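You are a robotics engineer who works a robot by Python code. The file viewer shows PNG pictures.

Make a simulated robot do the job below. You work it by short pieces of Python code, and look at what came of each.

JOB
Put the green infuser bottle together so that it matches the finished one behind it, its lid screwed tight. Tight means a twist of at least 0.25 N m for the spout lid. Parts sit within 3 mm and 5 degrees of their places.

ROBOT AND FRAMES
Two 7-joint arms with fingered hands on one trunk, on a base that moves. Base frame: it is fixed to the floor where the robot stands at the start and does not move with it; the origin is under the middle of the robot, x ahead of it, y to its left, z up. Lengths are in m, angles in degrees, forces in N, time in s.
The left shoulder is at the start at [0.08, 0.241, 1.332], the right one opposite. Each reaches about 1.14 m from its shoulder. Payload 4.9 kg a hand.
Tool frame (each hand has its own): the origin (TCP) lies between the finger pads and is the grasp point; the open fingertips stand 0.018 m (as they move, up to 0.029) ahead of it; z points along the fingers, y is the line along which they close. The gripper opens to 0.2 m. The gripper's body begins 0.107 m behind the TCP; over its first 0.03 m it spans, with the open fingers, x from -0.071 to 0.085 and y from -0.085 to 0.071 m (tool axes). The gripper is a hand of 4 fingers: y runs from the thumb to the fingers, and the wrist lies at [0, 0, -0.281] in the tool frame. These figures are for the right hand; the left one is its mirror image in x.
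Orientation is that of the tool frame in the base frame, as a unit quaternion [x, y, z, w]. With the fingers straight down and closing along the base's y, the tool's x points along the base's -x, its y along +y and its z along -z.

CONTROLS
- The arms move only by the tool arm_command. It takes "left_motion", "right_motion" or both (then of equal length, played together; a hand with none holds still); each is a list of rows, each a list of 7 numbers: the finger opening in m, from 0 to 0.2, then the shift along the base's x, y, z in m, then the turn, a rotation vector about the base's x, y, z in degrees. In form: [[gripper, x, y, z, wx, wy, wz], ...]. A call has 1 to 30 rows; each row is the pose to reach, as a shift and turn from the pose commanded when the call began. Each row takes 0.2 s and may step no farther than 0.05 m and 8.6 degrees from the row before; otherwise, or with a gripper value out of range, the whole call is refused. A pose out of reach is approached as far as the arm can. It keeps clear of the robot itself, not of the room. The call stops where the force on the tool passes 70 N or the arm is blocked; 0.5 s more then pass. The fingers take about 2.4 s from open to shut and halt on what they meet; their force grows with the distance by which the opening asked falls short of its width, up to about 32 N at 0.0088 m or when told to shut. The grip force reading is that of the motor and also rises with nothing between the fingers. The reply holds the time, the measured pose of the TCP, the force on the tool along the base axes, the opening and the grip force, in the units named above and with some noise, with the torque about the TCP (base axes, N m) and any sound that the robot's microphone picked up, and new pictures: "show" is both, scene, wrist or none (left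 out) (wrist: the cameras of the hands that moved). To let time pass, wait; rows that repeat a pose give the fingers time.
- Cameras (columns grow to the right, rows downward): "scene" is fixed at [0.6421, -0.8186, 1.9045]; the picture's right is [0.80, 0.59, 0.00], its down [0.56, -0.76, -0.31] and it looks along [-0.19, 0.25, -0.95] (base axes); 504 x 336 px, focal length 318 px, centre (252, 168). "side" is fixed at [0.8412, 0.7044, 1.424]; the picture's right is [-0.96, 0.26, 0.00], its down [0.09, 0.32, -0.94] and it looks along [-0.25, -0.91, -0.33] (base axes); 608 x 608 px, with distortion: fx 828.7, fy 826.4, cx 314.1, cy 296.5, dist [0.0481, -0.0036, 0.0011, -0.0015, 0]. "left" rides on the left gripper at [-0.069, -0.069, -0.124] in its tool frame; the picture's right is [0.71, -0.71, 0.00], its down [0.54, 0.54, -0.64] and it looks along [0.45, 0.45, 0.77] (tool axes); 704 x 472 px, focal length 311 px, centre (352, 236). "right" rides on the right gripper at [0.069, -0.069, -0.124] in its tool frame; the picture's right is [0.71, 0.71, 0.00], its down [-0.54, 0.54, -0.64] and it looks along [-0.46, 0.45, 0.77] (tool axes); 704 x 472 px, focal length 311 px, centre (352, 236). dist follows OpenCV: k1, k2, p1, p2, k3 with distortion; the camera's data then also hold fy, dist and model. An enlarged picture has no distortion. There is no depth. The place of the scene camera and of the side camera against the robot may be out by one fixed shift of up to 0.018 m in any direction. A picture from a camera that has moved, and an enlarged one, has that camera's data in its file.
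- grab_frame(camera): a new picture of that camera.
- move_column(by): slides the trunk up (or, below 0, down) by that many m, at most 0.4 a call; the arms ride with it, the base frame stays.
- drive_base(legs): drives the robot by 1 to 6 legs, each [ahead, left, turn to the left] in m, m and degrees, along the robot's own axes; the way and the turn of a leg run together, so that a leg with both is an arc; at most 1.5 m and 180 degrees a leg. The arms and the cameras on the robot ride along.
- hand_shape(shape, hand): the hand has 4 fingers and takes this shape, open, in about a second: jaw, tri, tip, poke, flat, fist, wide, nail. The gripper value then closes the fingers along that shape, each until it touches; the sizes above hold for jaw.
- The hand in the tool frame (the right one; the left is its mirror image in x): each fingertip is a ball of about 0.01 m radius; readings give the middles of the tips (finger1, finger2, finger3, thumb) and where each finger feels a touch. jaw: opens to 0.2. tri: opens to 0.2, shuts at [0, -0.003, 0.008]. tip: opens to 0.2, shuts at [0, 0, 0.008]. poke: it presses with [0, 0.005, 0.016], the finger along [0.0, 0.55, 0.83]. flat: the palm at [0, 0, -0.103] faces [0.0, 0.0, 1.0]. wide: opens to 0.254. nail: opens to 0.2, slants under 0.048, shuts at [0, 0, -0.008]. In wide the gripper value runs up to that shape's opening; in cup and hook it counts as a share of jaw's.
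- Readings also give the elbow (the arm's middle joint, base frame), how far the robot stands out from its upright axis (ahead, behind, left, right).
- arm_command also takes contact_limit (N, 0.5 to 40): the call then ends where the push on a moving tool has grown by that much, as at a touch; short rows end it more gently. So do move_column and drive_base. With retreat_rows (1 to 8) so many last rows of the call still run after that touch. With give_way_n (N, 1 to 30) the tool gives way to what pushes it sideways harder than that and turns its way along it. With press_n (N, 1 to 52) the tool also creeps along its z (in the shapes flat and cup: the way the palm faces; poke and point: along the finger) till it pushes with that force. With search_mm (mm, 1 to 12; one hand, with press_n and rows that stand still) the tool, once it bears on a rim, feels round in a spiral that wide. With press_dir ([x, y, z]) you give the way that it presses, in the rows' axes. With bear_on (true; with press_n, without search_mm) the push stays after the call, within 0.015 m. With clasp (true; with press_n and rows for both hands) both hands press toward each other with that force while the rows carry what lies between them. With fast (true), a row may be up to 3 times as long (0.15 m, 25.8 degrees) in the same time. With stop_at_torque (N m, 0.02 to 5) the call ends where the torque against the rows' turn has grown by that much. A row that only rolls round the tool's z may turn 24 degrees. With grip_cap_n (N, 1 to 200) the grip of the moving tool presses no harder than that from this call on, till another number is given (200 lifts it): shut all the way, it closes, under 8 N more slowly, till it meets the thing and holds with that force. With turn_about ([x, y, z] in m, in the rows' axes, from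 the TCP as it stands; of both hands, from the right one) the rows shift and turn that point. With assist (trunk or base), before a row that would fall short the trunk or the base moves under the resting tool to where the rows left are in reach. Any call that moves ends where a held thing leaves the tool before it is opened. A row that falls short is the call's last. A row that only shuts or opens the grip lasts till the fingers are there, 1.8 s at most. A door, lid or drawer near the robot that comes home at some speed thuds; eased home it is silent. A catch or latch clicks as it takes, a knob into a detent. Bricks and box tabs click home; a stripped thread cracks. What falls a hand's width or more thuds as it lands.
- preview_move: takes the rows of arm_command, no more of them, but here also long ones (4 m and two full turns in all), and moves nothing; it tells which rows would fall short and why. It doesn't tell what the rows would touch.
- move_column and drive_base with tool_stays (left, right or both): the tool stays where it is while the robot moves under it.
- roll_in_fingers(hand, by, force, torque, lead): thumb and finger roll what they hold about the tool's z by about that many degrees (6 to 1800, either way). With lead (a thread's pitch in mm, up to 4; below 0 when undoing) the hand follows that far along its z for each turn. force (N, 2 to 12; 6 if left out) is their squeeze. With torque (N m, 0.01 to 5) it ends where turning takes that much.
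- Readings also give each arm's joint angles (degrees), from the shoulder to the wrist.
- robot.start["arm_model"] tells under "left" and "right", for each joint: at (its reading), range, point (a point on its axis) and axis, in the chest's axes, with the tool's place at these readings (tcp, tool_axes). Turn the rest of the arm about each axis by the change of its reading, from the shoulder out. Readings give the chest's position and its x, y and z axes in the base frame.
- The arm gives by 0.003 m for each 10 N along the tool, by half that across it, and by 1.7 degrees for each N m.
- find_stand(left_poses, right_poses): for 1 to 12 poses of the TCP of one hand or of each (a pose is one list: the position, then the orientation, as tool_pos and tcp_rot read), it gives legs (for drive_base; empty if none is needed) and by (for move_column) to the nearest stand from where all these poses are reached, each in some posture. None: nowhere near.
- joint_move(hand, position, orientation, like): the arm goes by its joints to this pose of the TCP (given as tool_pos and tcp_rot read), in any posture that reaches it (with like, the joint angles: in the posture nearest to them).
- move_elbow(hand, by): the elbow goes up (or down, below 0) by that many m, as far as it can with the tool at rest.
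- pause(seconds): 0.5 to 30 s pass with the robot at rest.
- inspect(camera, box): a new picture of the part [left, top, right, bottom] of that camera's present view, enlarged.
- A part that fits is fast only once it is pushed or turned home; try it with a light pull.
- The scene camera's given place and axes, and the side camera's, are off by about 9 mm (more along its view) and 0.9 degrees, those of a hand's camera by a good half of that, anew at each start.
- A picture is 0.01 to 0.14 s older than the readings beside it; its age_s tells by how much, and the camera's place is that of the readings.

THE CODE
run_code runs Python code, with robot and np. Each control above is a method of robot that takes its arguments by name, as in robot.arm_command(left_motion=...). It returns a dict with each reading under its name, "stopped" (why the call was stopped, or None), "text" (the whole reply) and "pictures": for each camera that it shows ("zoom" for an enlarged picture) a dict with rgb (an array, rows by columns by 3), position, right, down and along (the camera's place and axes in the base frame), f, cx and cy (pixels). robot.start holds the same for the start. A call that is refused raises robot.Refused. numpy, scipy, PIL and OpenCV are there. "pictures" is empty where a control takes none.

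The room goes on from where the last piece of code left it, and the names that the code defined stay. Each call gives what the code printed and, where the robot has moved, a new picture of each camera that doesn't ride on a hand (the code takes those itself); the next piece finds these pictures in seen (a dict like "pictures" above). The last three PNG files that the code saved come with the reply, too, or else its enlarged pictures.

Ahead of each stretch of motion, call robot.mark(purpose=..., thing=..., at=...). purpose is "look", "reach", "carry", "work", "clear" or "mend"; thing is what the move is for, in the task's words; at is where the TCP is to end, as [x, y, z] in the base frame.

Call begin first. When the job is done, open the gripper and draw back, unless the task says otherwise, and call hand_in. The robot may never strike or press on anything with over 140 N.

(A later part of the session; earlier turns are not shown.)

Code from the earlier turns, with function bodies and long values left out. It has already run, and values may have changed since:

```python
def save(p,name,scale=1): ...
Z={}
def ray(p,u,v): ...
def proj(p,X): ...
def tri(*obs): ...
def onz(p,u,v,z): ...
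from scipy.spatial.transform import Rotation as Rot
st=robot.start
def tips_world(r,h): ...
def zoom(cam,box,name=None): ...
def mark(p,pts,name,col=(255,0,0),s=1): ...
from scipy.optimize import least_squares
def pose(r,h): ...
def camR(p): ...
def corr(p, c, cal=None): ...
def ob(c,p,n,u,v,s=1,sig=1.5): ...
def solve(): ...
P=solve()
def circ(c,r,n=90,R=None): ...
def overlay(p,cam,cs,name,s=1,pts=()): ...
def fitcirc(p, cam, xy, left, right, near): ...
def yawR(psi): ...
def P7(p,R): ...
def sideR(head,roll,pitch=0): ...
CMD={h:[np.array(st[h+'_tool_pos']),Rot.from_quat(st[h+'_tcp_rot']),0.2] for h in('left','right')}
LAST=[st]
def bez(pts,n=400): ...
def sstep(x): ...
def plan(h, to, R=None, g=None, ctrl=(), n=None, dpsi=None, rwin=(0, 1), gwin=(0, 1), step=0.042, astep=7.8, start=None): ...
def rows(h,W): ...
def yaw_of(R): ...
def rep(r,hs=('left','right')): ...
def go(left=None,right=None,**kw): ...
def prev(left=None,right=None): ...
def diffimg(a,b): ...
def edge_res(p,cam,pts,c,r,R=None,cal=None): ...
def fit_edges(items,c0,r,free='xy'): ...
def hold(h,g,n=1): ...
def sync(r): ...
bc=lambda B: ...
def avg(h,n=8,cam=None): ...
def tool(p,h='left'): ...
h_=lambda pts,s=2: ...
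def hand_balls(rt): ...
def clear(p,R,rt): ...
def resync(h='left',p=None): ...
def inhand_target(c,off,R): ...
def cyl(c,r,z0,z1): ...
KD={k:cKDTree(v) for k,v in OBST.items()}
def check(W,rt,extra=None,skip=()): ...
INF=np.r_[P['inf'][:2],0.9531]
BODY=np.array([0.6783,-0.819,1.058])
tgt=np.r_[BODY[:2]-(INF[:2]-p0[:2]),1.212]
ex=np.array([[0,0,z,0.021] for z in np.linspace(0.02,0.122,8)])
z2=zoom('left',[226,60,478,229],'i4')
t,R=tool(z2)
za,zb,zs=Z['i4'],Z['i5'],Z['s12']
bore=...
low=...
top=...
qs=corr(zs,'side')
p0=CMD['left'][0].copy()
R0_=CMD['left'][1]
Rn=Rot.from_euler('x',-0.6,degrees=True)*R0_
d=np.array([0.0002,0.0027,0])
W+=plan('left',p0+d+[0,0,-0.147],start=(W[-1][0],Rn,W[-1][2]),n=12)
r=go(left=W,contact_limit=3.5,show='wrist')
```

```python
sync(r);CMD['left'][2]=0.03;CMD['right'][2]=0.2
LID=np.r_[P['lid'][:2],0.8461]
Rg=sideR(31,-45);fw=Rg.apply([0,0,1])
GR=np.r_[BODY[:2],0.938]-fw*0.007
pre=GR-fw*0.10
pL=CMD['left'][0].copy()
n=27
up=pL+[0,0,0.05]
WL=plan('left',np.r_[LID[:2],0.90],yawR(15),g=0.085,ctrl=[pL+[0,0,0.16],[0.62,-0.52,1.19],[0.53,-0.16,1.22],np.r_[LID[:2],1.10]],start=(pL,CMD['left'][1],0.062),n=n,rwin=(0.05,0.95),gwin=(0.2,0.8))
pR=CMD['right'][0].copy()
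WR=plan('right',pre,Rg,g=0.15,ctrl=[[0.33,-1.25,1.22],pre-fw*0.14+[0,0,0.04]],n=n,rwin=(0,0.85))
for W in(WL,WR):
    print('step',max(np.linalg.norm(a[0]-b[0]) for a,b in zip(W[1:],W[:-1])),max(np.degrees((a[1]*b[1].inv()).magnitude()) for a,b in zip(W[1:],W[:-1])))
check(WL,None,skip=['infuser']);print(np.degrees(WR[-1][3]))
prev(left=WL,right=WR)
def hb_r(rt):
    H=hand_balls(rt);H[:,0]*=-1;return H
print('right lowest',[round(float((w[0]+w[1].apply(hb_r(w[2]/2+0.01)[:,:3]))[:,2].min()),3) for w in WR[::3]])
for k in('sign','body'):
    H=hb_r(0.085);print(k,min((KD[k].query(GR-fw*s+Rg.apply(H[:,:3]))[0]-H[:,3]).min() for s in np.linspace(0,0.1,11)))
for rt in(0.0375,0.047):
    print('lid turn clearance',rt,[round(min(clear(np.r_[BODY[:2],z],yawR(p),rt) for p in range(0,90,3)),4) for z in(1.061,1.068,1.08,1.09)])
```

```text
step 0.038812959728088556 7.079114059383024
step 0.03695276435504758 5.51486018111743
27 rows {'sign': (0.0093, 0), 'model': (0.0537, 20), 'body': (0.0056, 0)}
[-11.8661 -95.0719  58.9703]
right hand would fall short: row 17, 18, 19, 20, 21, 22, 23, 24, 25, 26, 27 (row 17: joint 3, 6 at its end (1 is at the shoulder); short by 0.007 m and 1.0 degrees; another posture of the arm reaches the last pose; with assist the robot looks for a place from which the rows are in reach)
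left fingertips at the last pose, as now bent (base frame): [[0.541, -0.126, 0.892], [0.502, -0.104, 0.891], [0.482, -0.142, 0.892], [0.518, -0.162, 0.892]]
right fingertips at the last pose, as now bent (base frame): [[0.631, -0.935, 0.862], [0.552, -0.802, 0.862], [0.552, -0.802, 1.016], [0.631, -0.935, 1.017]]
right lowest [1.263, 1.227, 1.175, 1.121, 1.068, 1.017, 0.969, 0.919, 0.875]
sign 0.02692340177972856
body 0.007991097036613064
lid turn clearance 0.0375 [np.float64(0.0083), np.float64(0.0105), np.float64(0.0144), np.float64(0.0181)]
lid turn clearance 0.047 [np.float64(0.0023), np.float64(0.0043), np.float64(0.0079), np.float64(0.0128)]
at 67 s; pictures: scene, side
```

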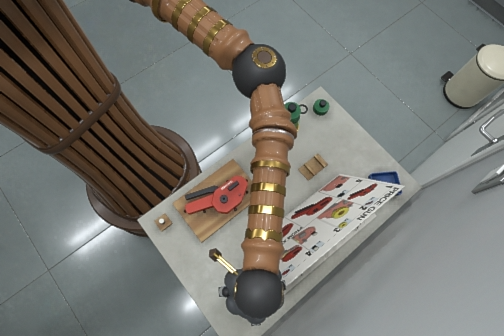

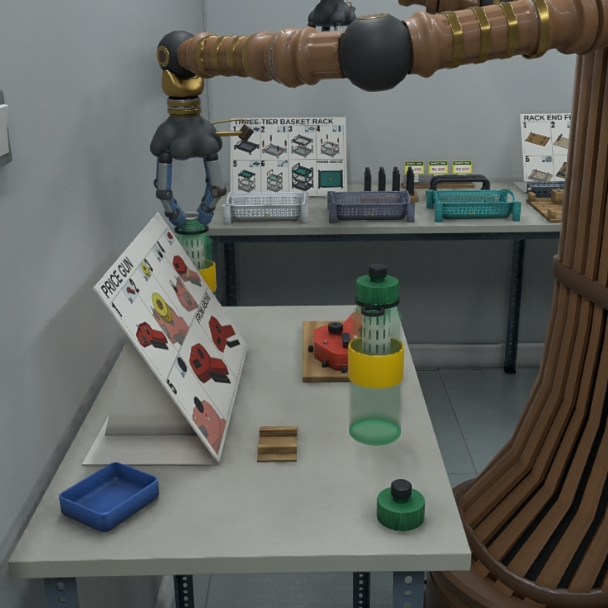

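```python
AM=st['arm_model'];rr=LAST[0]
chest_p=np.array(rr['chest position']);chest_R=np.array(rr['chest axes']).T
def fk(h,q):
    m=AM[h];Rm=np.eye(3);t=np.zeros(3);J=[]
    for i in range(7):
        p=np.array(m['point'][i]);a=np.array(m['axis'][i]);a=a/np.linalg.norm(a)
        J.append(Rm@p+t)
        Ri=Rot.from_rotvec(a*np.radians(q[i]-m['at'][i])).as_matrix()
        t=t+Rm@(p-Ri@p);Rm=Rm@Ri
    tcp=Rm@np.array(m['tcp'])+t;Rt=Rm@np.array(m['tool_axes']).T
    return chest_p+chest_R@tcp,Rot.from_matrix(chest_R@Rt),[chest_p+chest_R@j for j in J]
def ik(h,p,R,q0,w=0.0003):
    lo,hi=np.array(AM[h]['range']).T
    def f(q):
        a,b,_=fk(h,q);return np.r_[a-p,0.3*(b*R.inv()).as_rotvec(),w*np.radians(q-q0)*10]
    s=least_squares(f,np.clip(q0,lo+0.01,hi-0.01),bounds=(lo,hi),x_scale=30,max_nfev=60)
    return s.x,np.linalg.norm(s.fun[:6])
qR=np.array(rr['right_joint angles']);print(fk('right',qR)[0],rr['right_tool_pos'])
q=qR
for i,w in enumerate(WR):
    q,e=ik('right',w[0],w[1],q)
    if i%3==2:print(i,q.round(0),round(e,4),fk('right',q)[2][3])
for head in(31,45,60):
  for roll in(-45,135):
    Rg_=sideR(head,roll);f_=Rg_.apply([0,0,1]);G_=np.r_[BODY[:2],0.938]-f_*0.007;pre_=G_-f_*0.10
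    for name,ctrl,rw in[('a',[[0.33,-1.25,1.22],pre_-f_*0.14+[0,0,0.04]],(0,0.85)),('b',[[0.55,-1.4,1.22],pre_-f_*0.06+[0,0,0.08]],(0,1)),('c',[[0.55,-1.4,1.25],pre_-f_*0.06+[0,0,0.15]],(0,0.7))]:
        W=plan('right',pre_,Rg_,g=0.15,ctrl=ctrl,n=27,rwin=rw)
        W+=plan('right',G_,start=(pre_,Rg_,0.15),n=3)
        try:print(head,roll,name,robot.preview_move(right_motion=rows('right',W))['text'].split('\n')[0][:220])
        except Exception as ex_:print(head,roll,name,ex_)
```

```text
[ 0.1814 -1.5756  1.275 ] [0.1877, -1.5785, 1.2715]
2 [ 22. 105.  89. 101.  81.  91. -37.] 0.0 [ 0.3662 -1.1573  1.5449]
5 [ 13. 109.  93. 119.  90.  92. -55.] 0.0 [ 0.3839 -1.0935  1.5738]
8 [  8. 112. 101. 133. 102.  96. -73.] 0.0 [ 0.3906 -1.0564  1.5849]
11 [  7. 110. 115. 142. 116. 104. -91.] 0.0 [ 0.401  -1.0453  1.5625]
14 [   6.  103.  133.  143.  130.  115. -108.] 0.0 [ 0.4173 -1.0373  1.5034]
17 [   5.  100.  147.  135.  135.  115. -121.] 0.0278 [ 0.424  -1.0214  1.4745]
20 [ -11.   92.  147.  123.  152.  115. -115.] 0.076 [ 0.426  -0.8913  1.4066]
23 [ -20.   82.  147.  108.  164.  115. -110.] 0.0626 [ 0.4023 -0.8297  1.3321]
26 [ -20.   79.  147.  100.  164.  115. -109.] 0.0617 [ 0.3978 -0.8332  1.3101]
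31 -45 a right hand would fall short: row 17, 18, 19, 20, 21, 22, 23, 24, 25, 26, 27, 28, 29, 30 (row 17: joint 3, 6 at its end (1 is at the shoulder); short by 0.007 m and 1.0 degrees; another posture of the arm reaches the last
31 -45 b right hand would fall short: row 22, 23, 24, 25, 26, 27, 28, 29, 30 (row 22: joint 3, 5 at its end (1 is at the shoulder); short by 0.03 m and 4.0 degrees; another posture of the arm reaches the last pose; with assist th
31 -45 c right hand would fall short: row 17, 18, 19, 20, 21, 22, 23, 24, 25, 26, 27, 28, 29, 30 (row 17: joint 3, 6 at its end (1 is at the shoulder); short by 0.01 m and 2.0 degrees; another posture of the arm reaches the last 
31 135 a right hand would fall short: row 19, 20, 21, 22, 23, 24, 25, 26, 27, 28, 29, 30 (row 19: joint 3, 6 at its end (1 is at the shoulder); short by 0.026 m and 5.0 degrees; another posture of the arm reaches the last pose; w
31 135 b right hand would fall short: row 23, 24, 25, 26, 27, 28, 29, 30 (row 23: joint 3, 6 at its end (1 is at the shoulder); short by 0.038 m and 6.0 degrees; another posture of the arm reaches the last pose; with assist the r
31 135 c right hand would fall short: row 18, 19, 20, 21, 22, 23, 24, 25, 26, 27, 28, 29, 30 (row 18: joint 3, 6 at its end (1 is at the shoulder); short by 0.04 m and 8.0 degrees; another posture of the arm reaches the last pose
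45 -45 a right hand would fall short: row 19, 20, 21, 22, 23, 24, 25, 26, 27, 28, 29, 30 (row 19: joint 3, 6 at its end (1 is at the shoulder); short by 0.034 m and 6.0 degrees; another posture of the arm reaches the last pose; w
45 -45 b right hand would fall short: row 23, 24, 25, 26, 27, 29, 30 (row 23: joint 3, 6 at its end (1 is at the shoulder); short by 0.009 m and 2.0 degrees; another posture of the arm reaches the last pose; with assist the robot
45 -45 c right hand would fall short: row 18, 19, 20, 21, 22, 23, 24, 25, 26, 27, 28, 29, 30 (row 18: joint 3, 6 at its end (1 is at the shoulder); short by 0.029 m and 6.0 degrees; another posture of the arm reaches the last pos
45 135 a right hand would fall short: row 20, 21, 22, 23, 24, 25, 26, 27, 28, 29, 30 (row 20: joint 3, 6 at its end (1 is at the shoulder); short by 0.025 m and 4.0 degrees; another posture of the arm reaches the last pose; with 
45 135 b right hand would fall short: row 24, 25, 26, 27, 28, 29, 30 (row 24: joint 3, 6 at its end (1 is at the shoulder); short by 0.019 m and 3.0 degrees; another posture of the arm reaches the last pose; with assist the robot
45 135 c right hand would fall short: row 18, 19, 20, 21, 22, 23, 24, 25, 26, 27, 28, 29, 30 (row 18: joint 3, 6 at its end (1 is at the shoulder); short by 0.02 m and 5.0 degrees; another posture of the arm reaches the last pose
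60 -45 a right hand would fall short: row 20, 21, 22, 23, 24, 25 (row 20: joint 3, 6 at its end (1 is at the shoulder); short by 0.012 m and 3.0 degrees; another posture of the arm reaches the last pose; with assist the robot loo
60 -45 b every row is in reach
60 -45 c right hand would fall short: row 18, 19, 20, 21, 22, 23, 24, 25 (row 18: joint 3, 6 at its end (1 is at the shoulder); short by 0.018 m and 5.0 degrees; another posture of the arm reaches the last pose; with assist the r
60 135 a right hand would fall short: row 21, 22, 23, 24, 25 (row 21: joint 3, 6 at its end (1 is at the shoulder); short by 0.024 m and 5.0 degrees; another posture of the arm reaches the last pose; with assist the robot looks f
60 135 b every row is in reach
60 135 c right hand would fall short: row 18, 19, 20, 21, 22, 23, 24, 25 (row 18: joint 3, 6 at its end (1 is at the shoulder); short by 0.027 m and 6.0 degrees; another posture of the arm reaches the last pose; with assist the r
at 67 s; pictures: scene, side
```

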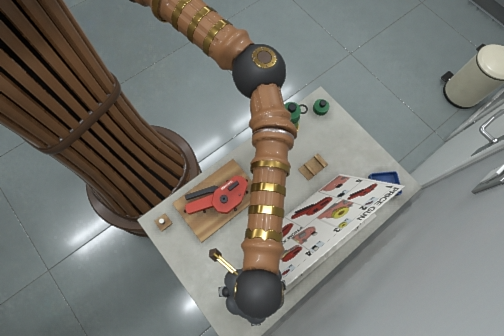

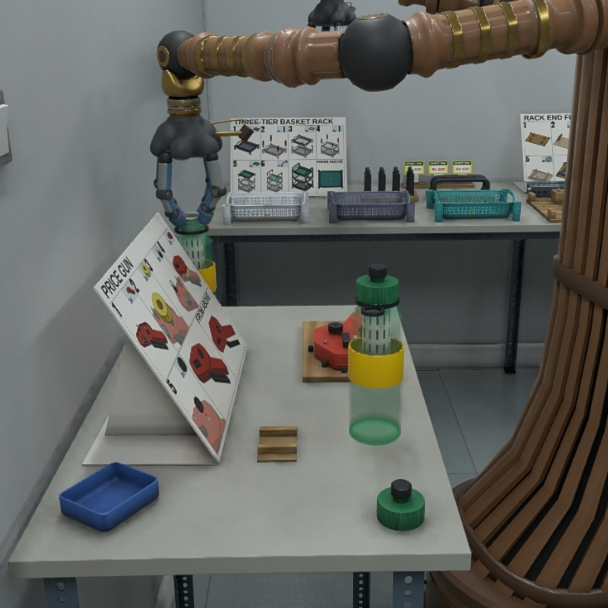

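```python
for head in(60,68,76):
    Rg_=sideR(head,-45);f_=Rg_.apply([0,0,1]);G_=np.r_[BODY[:2],0.938]-f_*0.007;pre_=G_-f_*0.09
    for name,ctrl,rw in[('b',[[0.55,-1.4,1.22],pre_-f_*0.06+[0,0,0.08]],(0,1)),('d',[[0.5,-1.4,1.12],pre_-f_*0.12+[0,0,0.06]],(0,1))]:
        W=plan('right',pre_,Rg_,g=0.15,ctrl=ctrl,n=27,rwin=rw)
        W+=plan('right',G_,start=(pre_,Rg_,0.15),n=3)
        print(head,name,robot.preview_move(right_motion=rows('right',W))['text'].split('\n')[0][:200])
        q=qR;Q=[]
        for w in W:
            q,e=ik('right',w[0],w[1],q);Q.append(q)
        Q=np.array(Q);J=fk('right',q)[2]
        print('   end',q.round(0),'max',Q.max(0).round(0),'min',Q.min(0).round(0),'elbow',J[3],'wrist',J[5],round(e,4))
        low=min(float(((w[0]+w[1].apply(hb_r(w[2]/2+0.01)[:,:3]))[:,2]-hb_r(0.08)[:,3]).min()) for w in W)
        cl={k:round(min((KD[k].query(w[0]+w[1].apply(hb_r(w[2]/2+0.01)[:,:3]))[0]-hb_r(0.08)[:,3]).min() for w in W),4) for k in('sign','body')}
        print('   lowest',round(low,3),cl)
```

```text
60 b every row is in reach
   end [ -13.   76.  147.   72.  146.  108. -108.] max [ 27. 109. 147. 114. 146. 114. -28.] min [ -13.   76.   88.   72.   77.   92. -113.] elbow [ 0.4029 -0.8862  1.287 ] wrist [ 0.5345 -1.0682  0.9381] 0.0
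   lowest 0.854 {'sign': np.float64(0.0466), 'body': np.float64(0.0077)}
60 d every row is in reach
   end [ -13.   76.  147.   72.  146.  108. -108.] max [ 27. 106. 147. 113. 146. 114. -29.] min [ -13.   76.   88.   72.   78.   92. -113.] elbow [ 0.4029 -0.8862  1.287 ] wrist [ 0.5345 -1.0682  0.9381] 0.0
   lowest 0.854 {'sign': np.float64(0.0466), 'body': np.float64(0.0077)}
68 b every row is in reach
   end [  -8.   75.  147.   63.  137.  107. -107.] max [ 27. 109. 147. 109. 137. 112. -28.] min [  -8.   75.   88.   63.   77.   92. -110.] elbow [ 0.4042 -0.9176  1.279 ] wrist [ 0.5705 -1.0858  0.9381] 0.0
   lowest 0.854 {'sign': np.float64(0.0547), 'body': np.float64(0.0078)}
68 d every row is in reach
   end [  -8.   75.  147.   63.  137.  107. -107.] max [ 27. 106. 147. 108. 137. 112. -29.] min [  -8.   75.   88.   63.   78.   92. -110.] elbow [ 0.4042 -0.9176  1.279 ] wrist [ 0.5705 -1.0858  0.9381] 0.0
   lowest 0.854 {'sign': np.float64(0.0547), 'body': np.float64(0.0078)}
76 b every row is in reach
   end [  -4.   73.  147.   53.  129.  107. -103.] max [ 27. 109. 147. 104. 129. 112. -29.] min [  -4.   73.   88.   51.   77.   92. -105.] elbow [ 0.4004 -0.948   1.2639] wrist [ 0.6087 -1.0982  0.9381] 0.0
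   lowest 0.854 {'sign': np.float64(0.0631), 'body': np.float64(0.0076)}
76 d every row is in reach
   end [  -4.   73.  147.   53.  129.  107. -103.] max [ 27. 106. 147. 104. 129. 111. -29.] min [  -4.   73.   88.   51.   78.   92. -105.] elbow [ 0.4004 -0.948   1.2639] wrist [ 0.6087 -1.0982  0.9381] 0.0
   lowest 0.854 {'sign': np.float64(0.0631), 'body': np.float64(0.0076)}
at 67 s; pictures: scene, side
```

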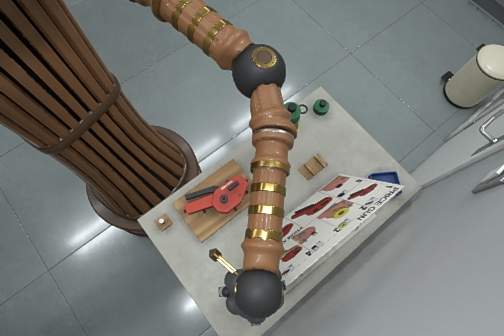

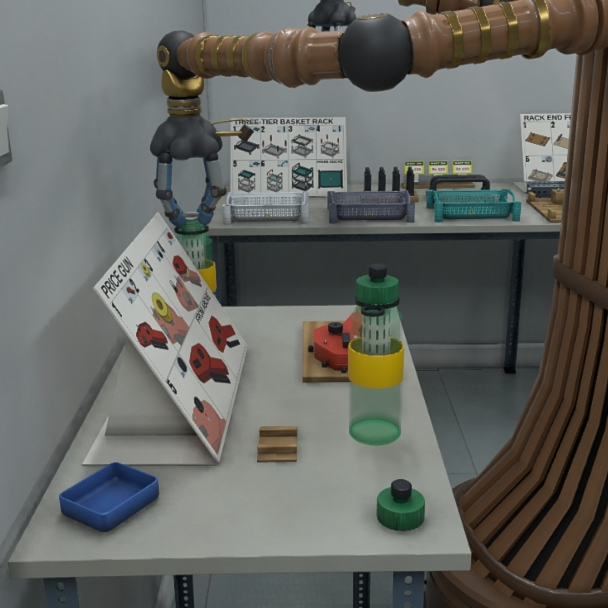

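```python
Rg=sideR(68,-45);fw=Rg.apply([0,0,1]);GR=np.r_[BODY[:2],0.938]-fw*0.007;pre=GR-fw*0.085
robot.mark(purpose='clear',thing='infuser',at=[float(v) for v in pL])
r=go(left=hold('left',0.064))
robot.mark(purpose='reach',thing='spout lid (left hand) and bottle body (right hand)',at=[float(LID[0]),float(LID[1]),0.844])
WL=plan('left',np.r_[LID[:2],0.895],yawR(15),g=0.085,ctrl=[pL+[0,0,0.16],[0.62,-0.52,1.19],[0.53,-0.16,1.22],np.r_[LID[:2],1.10]],n=26,rwin=(0.05,0.95),gwin=(0.2,0.8))
WR=plan('right',pre,Rg,g=0.15,ctrl=[[0.55,-1.4,1.22],pre-fw*0.06+[0,0,0.08]],n=26)
txt=robot.preview_move(left_motion=rows('left',WL),right_motion=rows('right',WR))['text'];print(txt)
if txt.startswith('every row'):
    r=go(left=WL,right=WR,show='wrist');r_h=r
    pl=r['pictures']['left'];pr=r['pictures']['right']
    overlay(zoom('left',[240,90,470,244],'l1'),'left',[(LID,0.0297),(P['lid']-[0,0,0.0015],0.0129)],'a.png',2);
    overlay(pr,'right',bc(BODY)+[(np.r_[BODY[:2],0.966],0.0401),(np.r_[BODY[:2],0.9155],0.0404)],'b.png',2,pts=tips_world(r,'right'));
    overlay(zoom('side',[130,190,290,350],'s14'),'side',[(np.r_[BODY[:2],1.0597],0.0245)],'c.png',1.5,pts=tips_world(r,'right'));
```

```text
t 67.9 stopped: None
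left [ 0.6784 -0.8184  1.0674] z-axis [-0.0027 -0.0096 -0.9999] yaw -137.9 F [-0.3, 0.3, 0.0] T [0.0, 0.0, 0.02] w 0.0621 grip 0.1 
   q [5.2, 81.9, -87.2, 64.5, 81.8, -88.4, 11.6] elbow [0.4295, -0.4763, 1.3663]
  | left joints allow a turn about the tool's z of: [180.0, -160.0]
every row is in reach
left fingertips at the last pose, as now bent (base frame): [[0.551, -0.123, 0.886], [0.5, -0.094, 0.887], [0.471, -0.145, 0.886], [0.521, -0.174, 0.887]]
right fingertips at the last pose, as now bent (base frame): [[0.716, -0.924, 0.862], [0.573, -0.866, 0.862], [0.573, -0.867, 1.016], [0.717, -0.925, 1.017]]
t 74.3 stopped: None
left [ 0.509  -0.1352  0.8951] z-axis [ 0.  0. -1.] yaw 15.3 F [0.8, 0.7, 0.0] T [-0.03, -0.03, 0.01] w 0.0835 grip 0.1 
   q [79.9, 64.0, -94.3, 89.6, 63.9, -85.6, 117.2] elbow [0.0952, -0.0867, 1.2278]
right [ 0.6425 -0.902   0.9394] z-axis [0.3739 0.9275 0.0033] yaw 158.2 F [-0.5, 0.0, -0.1] T [0.0, 0.02, 0.02] w 0.1464 grip 0.1 
   q [-1.4, 75.9, 147.0, 66.6, 129.1, 112.7, -111.1] elbow [0.4078, -0.9702, 1.2842]
  | left joints allow a turn about the tool's z of: [290.0, -90.0]
  | right joints allow a turn about the tool's z of: [280.0, -60.0]
at 74 s; pictures: scene, side, a.png, b.png, c.png
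```

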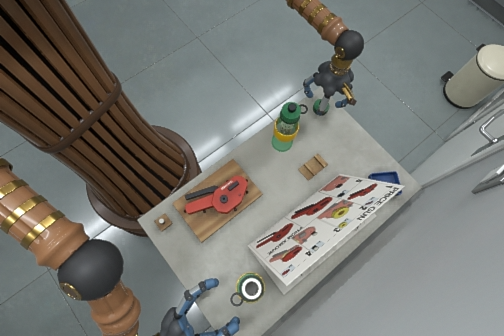

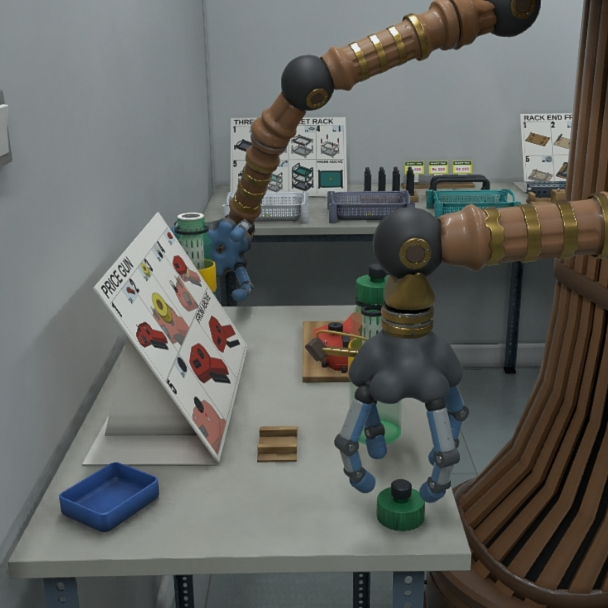

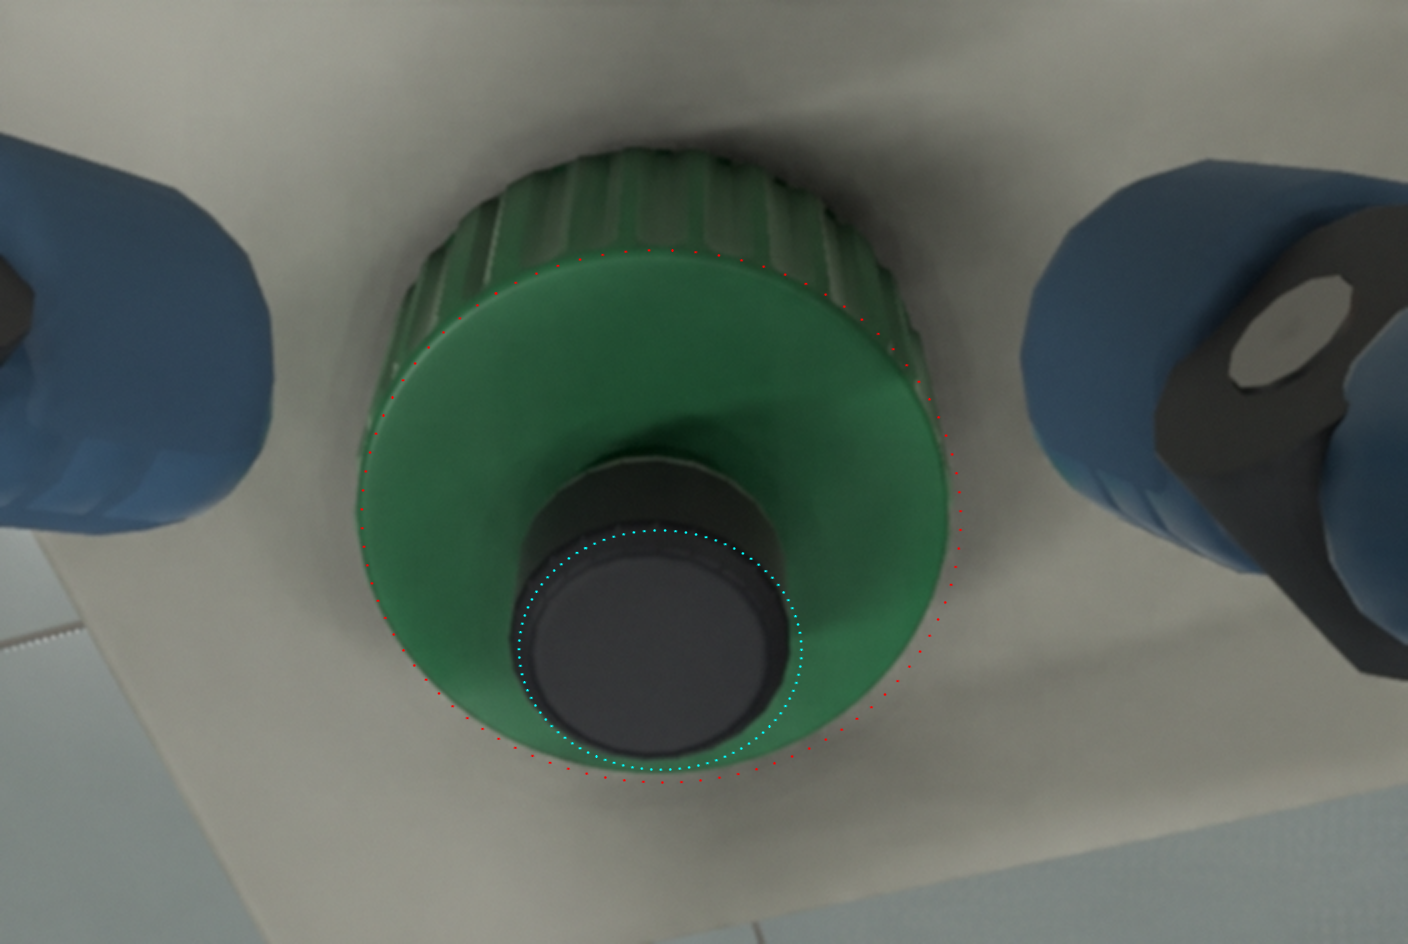

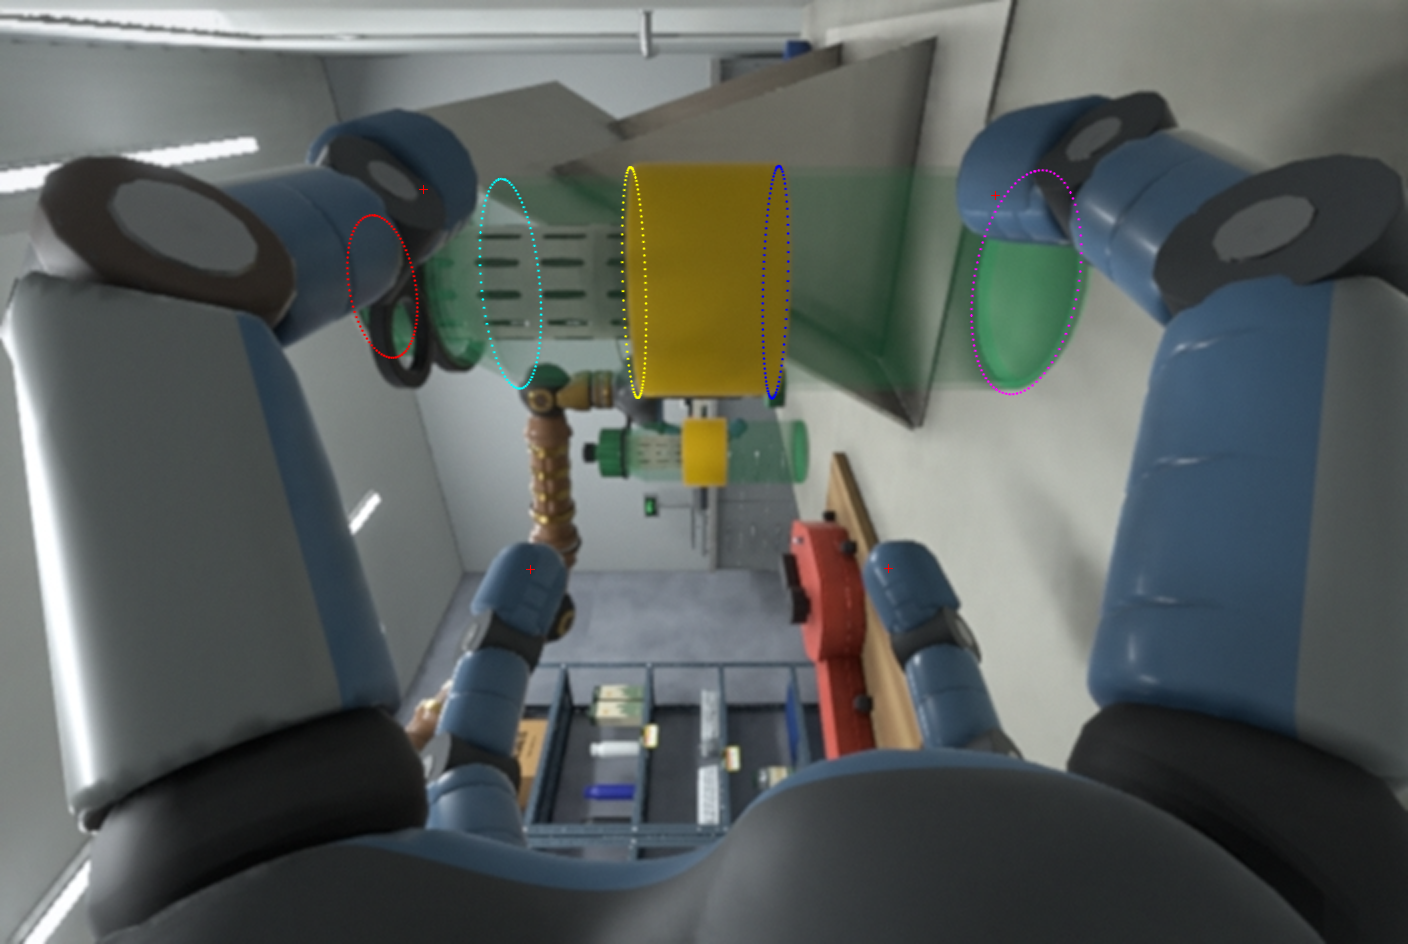

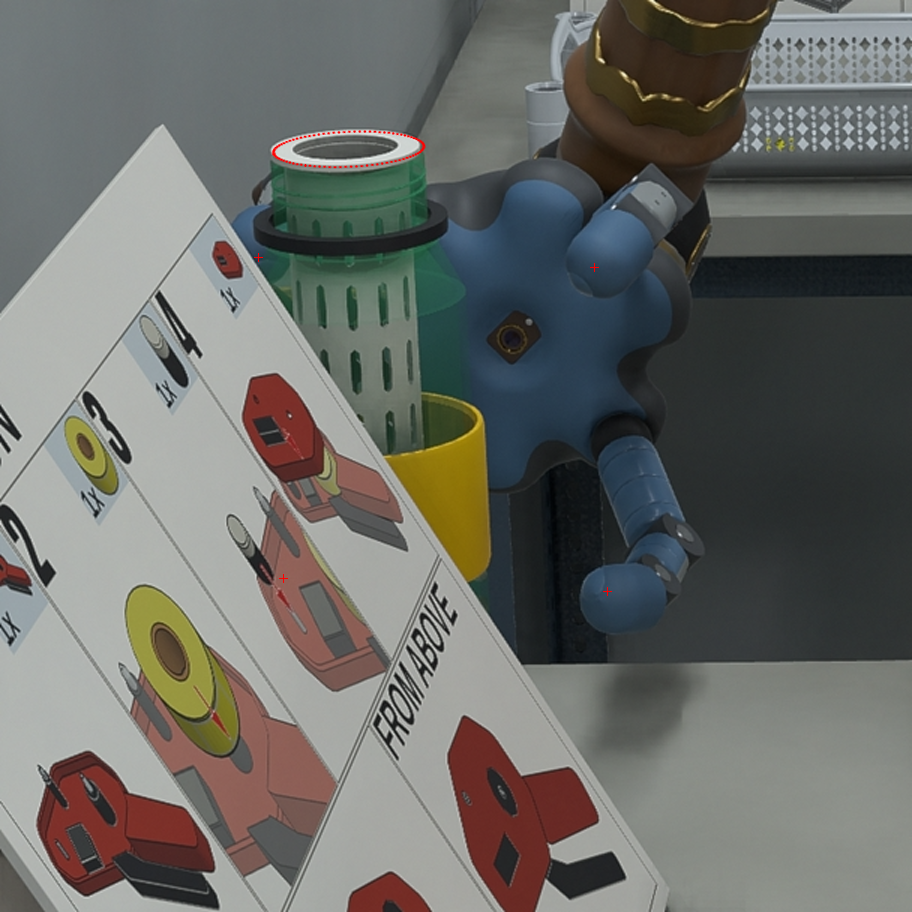

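```python
zb=Z['l1'];t,R=tool(zb)
x,e=fit_edges([(zb,'left',h_([(358,505),(655,253),(948,510),(655,774),(450,325),(860,325),(440,690),(870,688)]))],LID,0.0293,'xyr');print(x,e,t)
d=0.65*(x[:3]-t)+0.35*(LID-np.array(r_h['left_tool_pos']));print(d)
p0=CMD['left'][0].copy();tgt=p0+d+[0,0,-0.0105+0.008]
tr,_=tool(pr,'right');actual=(tr+np.array(r_h['right_tool_pos']))/2;print('right',tr,actual)
pr0=CMD['right'][0].copy();tgtR=pr0+(GR-actual)
WL=plan('left',tgt,g=0.074,ctrl=[p0+[d[0],d[1],-0.01]],n=7)
WR=plan('right',tgtR,g=0.142,n=7,gwin=(0.5,1))
prev(left=WL,right=WR)
r=go(left=WL,right=WR,show='wrist');r_h=r
pl=r['pictures']['left'];pr=r['pictures']['right'];t,R=tool(pl)
overlay(zoom('left',[220,120,480,294],'l2'),'left',[(t+R.apply([0,0,-0.0025]),0.0293)],'a.png',2);
overlay(pr,'right',bc(BODY)+[(np.r_[BODY[:2],0.966],0.0401),(np.r_[BODY[:2],0.9155],0.0404)],'b.png',2,pts=tips_world(r,'right'));
overlay(zoom('scene',[205,255,295,315],'s15'),'scene',[(np.r_[BODY[:2],1.0597],0.0245),(np.r_[BODY[:2],0.985],0.0365)],'c.png',2,pts=tips_world(r,'right'));
```

```text
[ 0.5114 -0.134   0.8461  0.0291] 0.81 [ 0.5099 -0.1338  0.894 ]
[ 0.0015  0.0001 -0.0483]
right [ 0.6431 -0.9034  0.9387] [ 0.6428 -0.9027  0.9391]
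every row is in reach
left fingertips at the last pose, as now bent (base frame): [[0.562, -0.121, 0.836], [0.499, -0.084, 0.836], [0.462, -0.148, 0.836], [0.526, -0.185, 0.835]]
right fingertips at the last pose, as now bent (base frame): [[0.733, -0.84, 0.878], [0.623, -0.796, 0.878], [0.623, -0.796, 0.997], [0.733, -0.841, 0.998]]
t 76.1 stopped: None
left [ 0.5117 -0.1341  0.8439] z-axis [ 0.  0. -1.] yaw 15.3 F [-0.3, 0.2, -0.3] T [0.01, -0.01, 0.01] w 0.0717 grip 0.2 
   q [78.7, 61.3, -96.6, 84.9, 61.7, -81.5, 115.4] elbow [0.1008, -0.1016, 1.2049]
right [ 0.6737 -0.8254  0.9384] z-axis [0.3739 0.9275 0.0033] yaw 158.2 F [0.6, 0.3, -0.5] T [-0.02, 0.01, 0.01] w 0.1391 grip 0.0 
   q [-8.4, 75.8, 147.4, 64.7, 136.1, 108.1, -107.6] elbow [0.4052, -0.919, 1.2809]
  | left joints allow a turn about the tool's z of: [290.0, -80.0]
  | right joints allow a turn about the tool's z of: [270.0, -80.0]
at 76 s; pictures: scene, side, a.png, b.png, c.png
```

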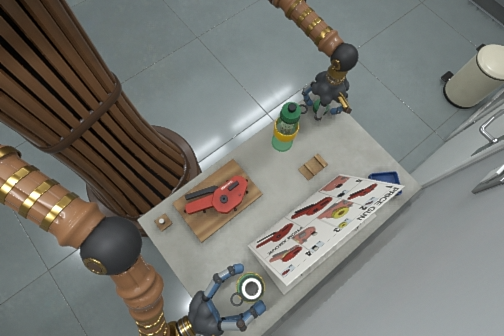

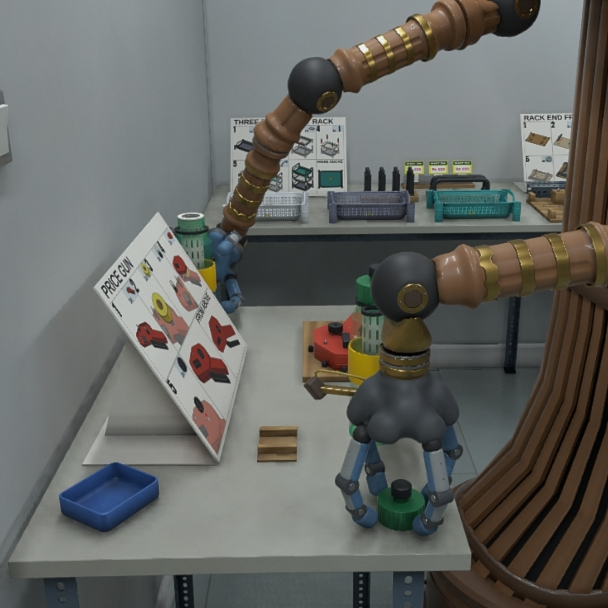

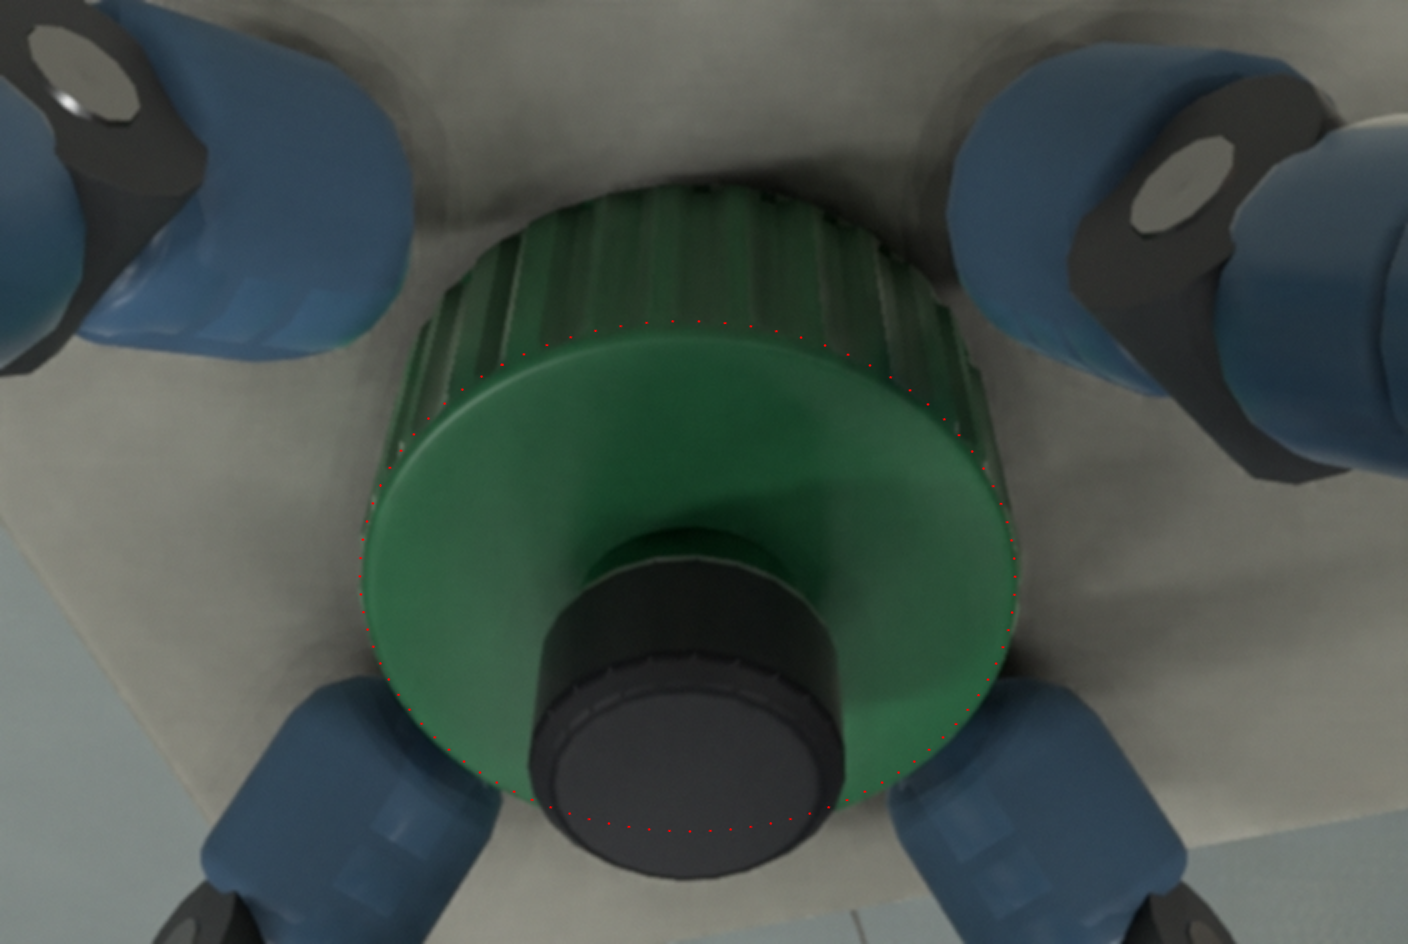

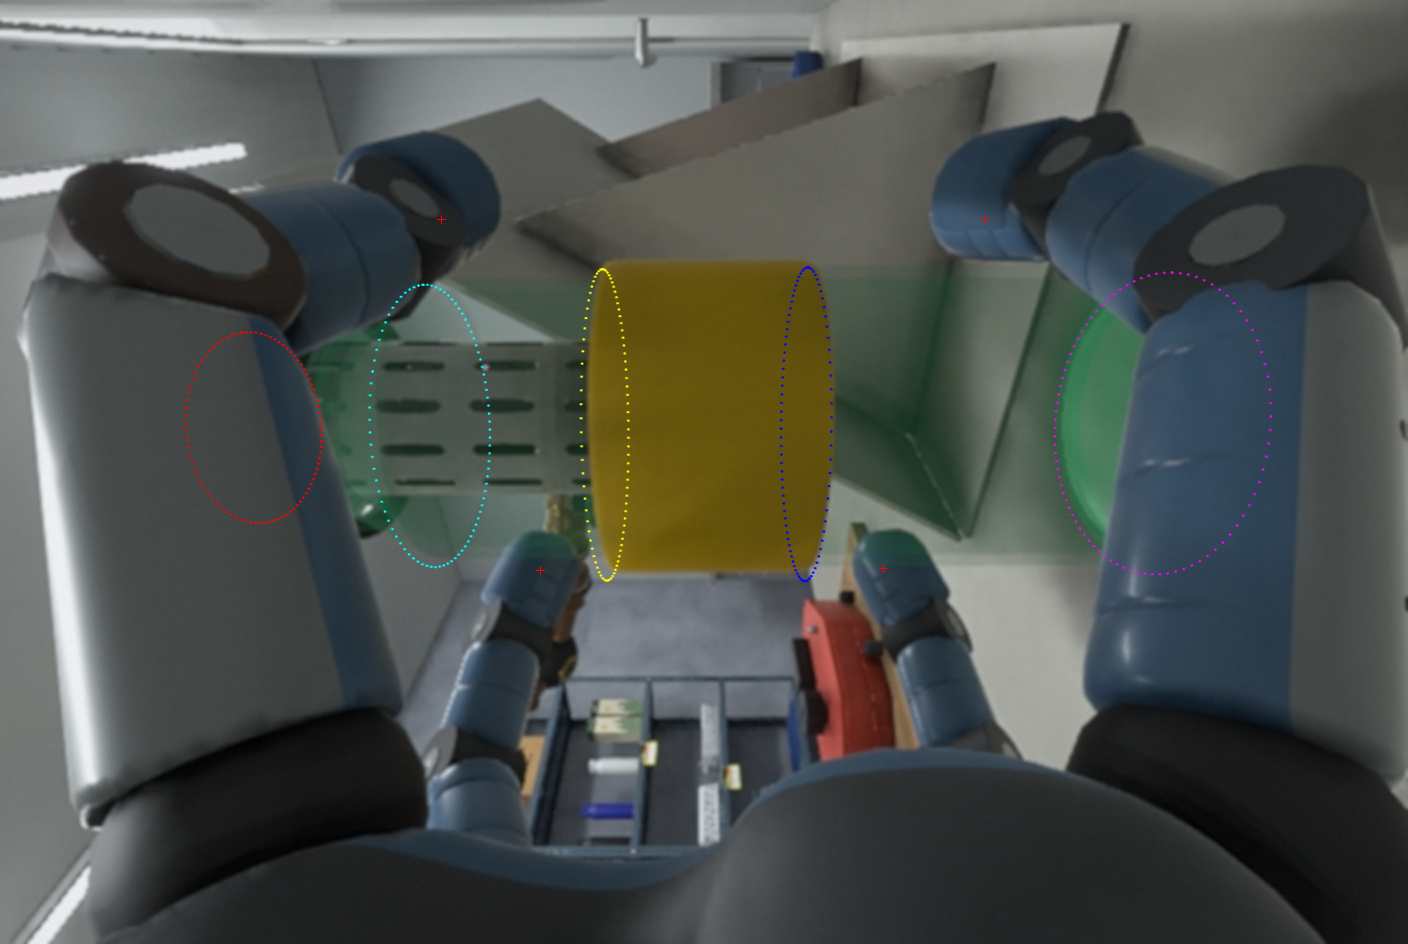

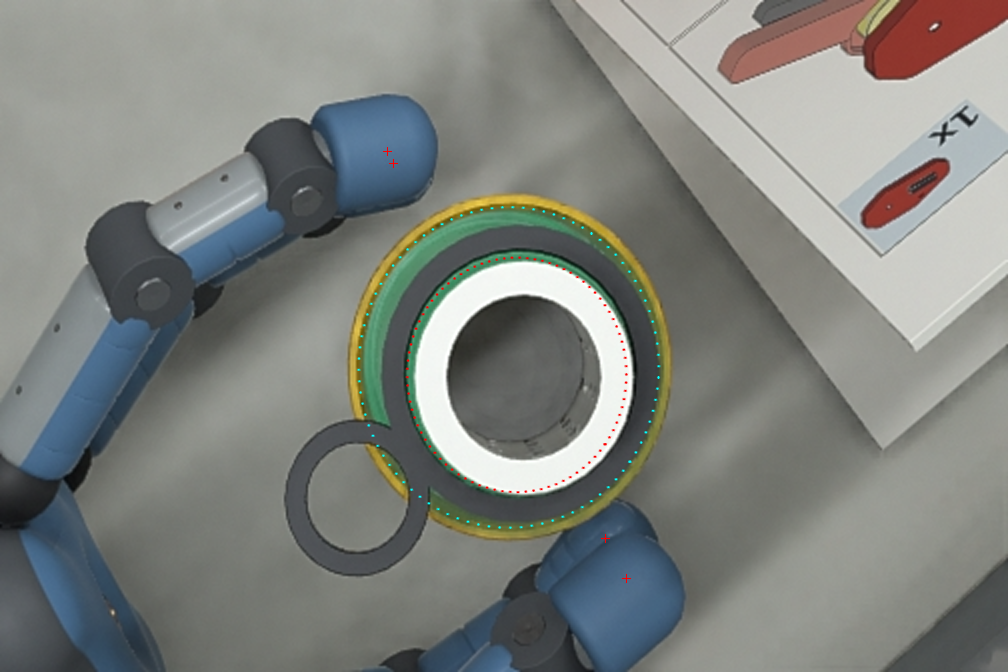

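```python
pr0=CMD['right'][0].copy();tg=pr0+[0.0024,0.0006,0]
WR=[(tg,CMD['right'][1],0.132,0),(tg,CMD['right'][1],0.08,0)]
WL=hold('left',0.066)+hold('left',0.03)
r=go(left=WL,right=WR,grip_cap_n=24,show='wrist');r_h=r
print(r['left_fingertips']);print(r['right_fingertips'])
pl=r['pictures']['left'];pr=r['pictures']['right'];t,R=tool(pl)
overlay(zoom('left',[220,120,480,294],'l3'),'left',[(t+R.apply([0,0,-0.0025]),0.0293)],'a.png',2);
overlay(zoom('side',[140,190,270,320],'s16'),'side',[(np.r_[BODY[:2],1.0597],0.0245),(np.r_[BODY[:2],0.966],0.0401)],'b.png',1.5,pts=tips_world(r,'right'));
overlay(zoom('scene',[205,255,295,315],'s15'),'scene',[(np.r_[BODY[:2],1.0597],0.0245),(np.r_[BODY[:2],0.985],0.0365)],'c.png',2,pts=tips_world(r,'right'));
```

```text
t 77.8 stopped: None
left [ 0.5116 -0.134   0.8438] z-axis [ 0.0003 -0.002  -1.    ] yaw 15.3 F [-0.1, -0.1, 0.1] T [0.01, -0.01, 0.0] w 0.0555 grip 24.3 
   q [78.7, 61.3, -96.6, 84.9, 61.7, -81.5, 115.4] elbow [0.1008, -0.1016, 1.2049]
right [ 0.6768 -0.8251  0.9377] z-axis [0.375  0.927  0.0025] yaw 158.1 F [0.3, 0.4, 2.4] T [0.03, 0.08, -0.03] w 0.0986 grip 23.5 
   q [-8.3, 75.8, 147.4, 64.3, 136.1, 107.8, -107.2] elbow [0.408, -0.9225, 1.2816]
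  | left_touch: [[-0.0274, -0.0011, 0.0055], [0.0004, 0.0302, 0.0069], [0.0301, -0.0008, 0.006], [0.0003, -0.0267, 0.0068]]
  | right_touch: [[0.0519, -0.0019, 0.0069], [-0.0013, 0.0517, 0.0058], [-0.0505, 0.0025, 0.0057], [-0.0045, -0.0545, 0.008]]
  | left joints allow a turn about the tool's z of: [290.0, -80.0]
  | right joints allow a turn about the tool's z of: [270.0, -80.0]
[[-0.0351, -0.0022, 0.0066], [0.0006, 0.0369, 0.007], [0.0346, -0.0016, 0.0065], [-0.0003, -0.0313, 0.0057]]
[[0.0568, -0.0071, 0.0062], [-0.0074, 0.0566, 0.0067], [-0.0543, 0.0055, 0.0061], [-0.0002, -0.0598, 0.0067]]
at 78 s; pictures: scene, side, a.png, b.png, c.png
```

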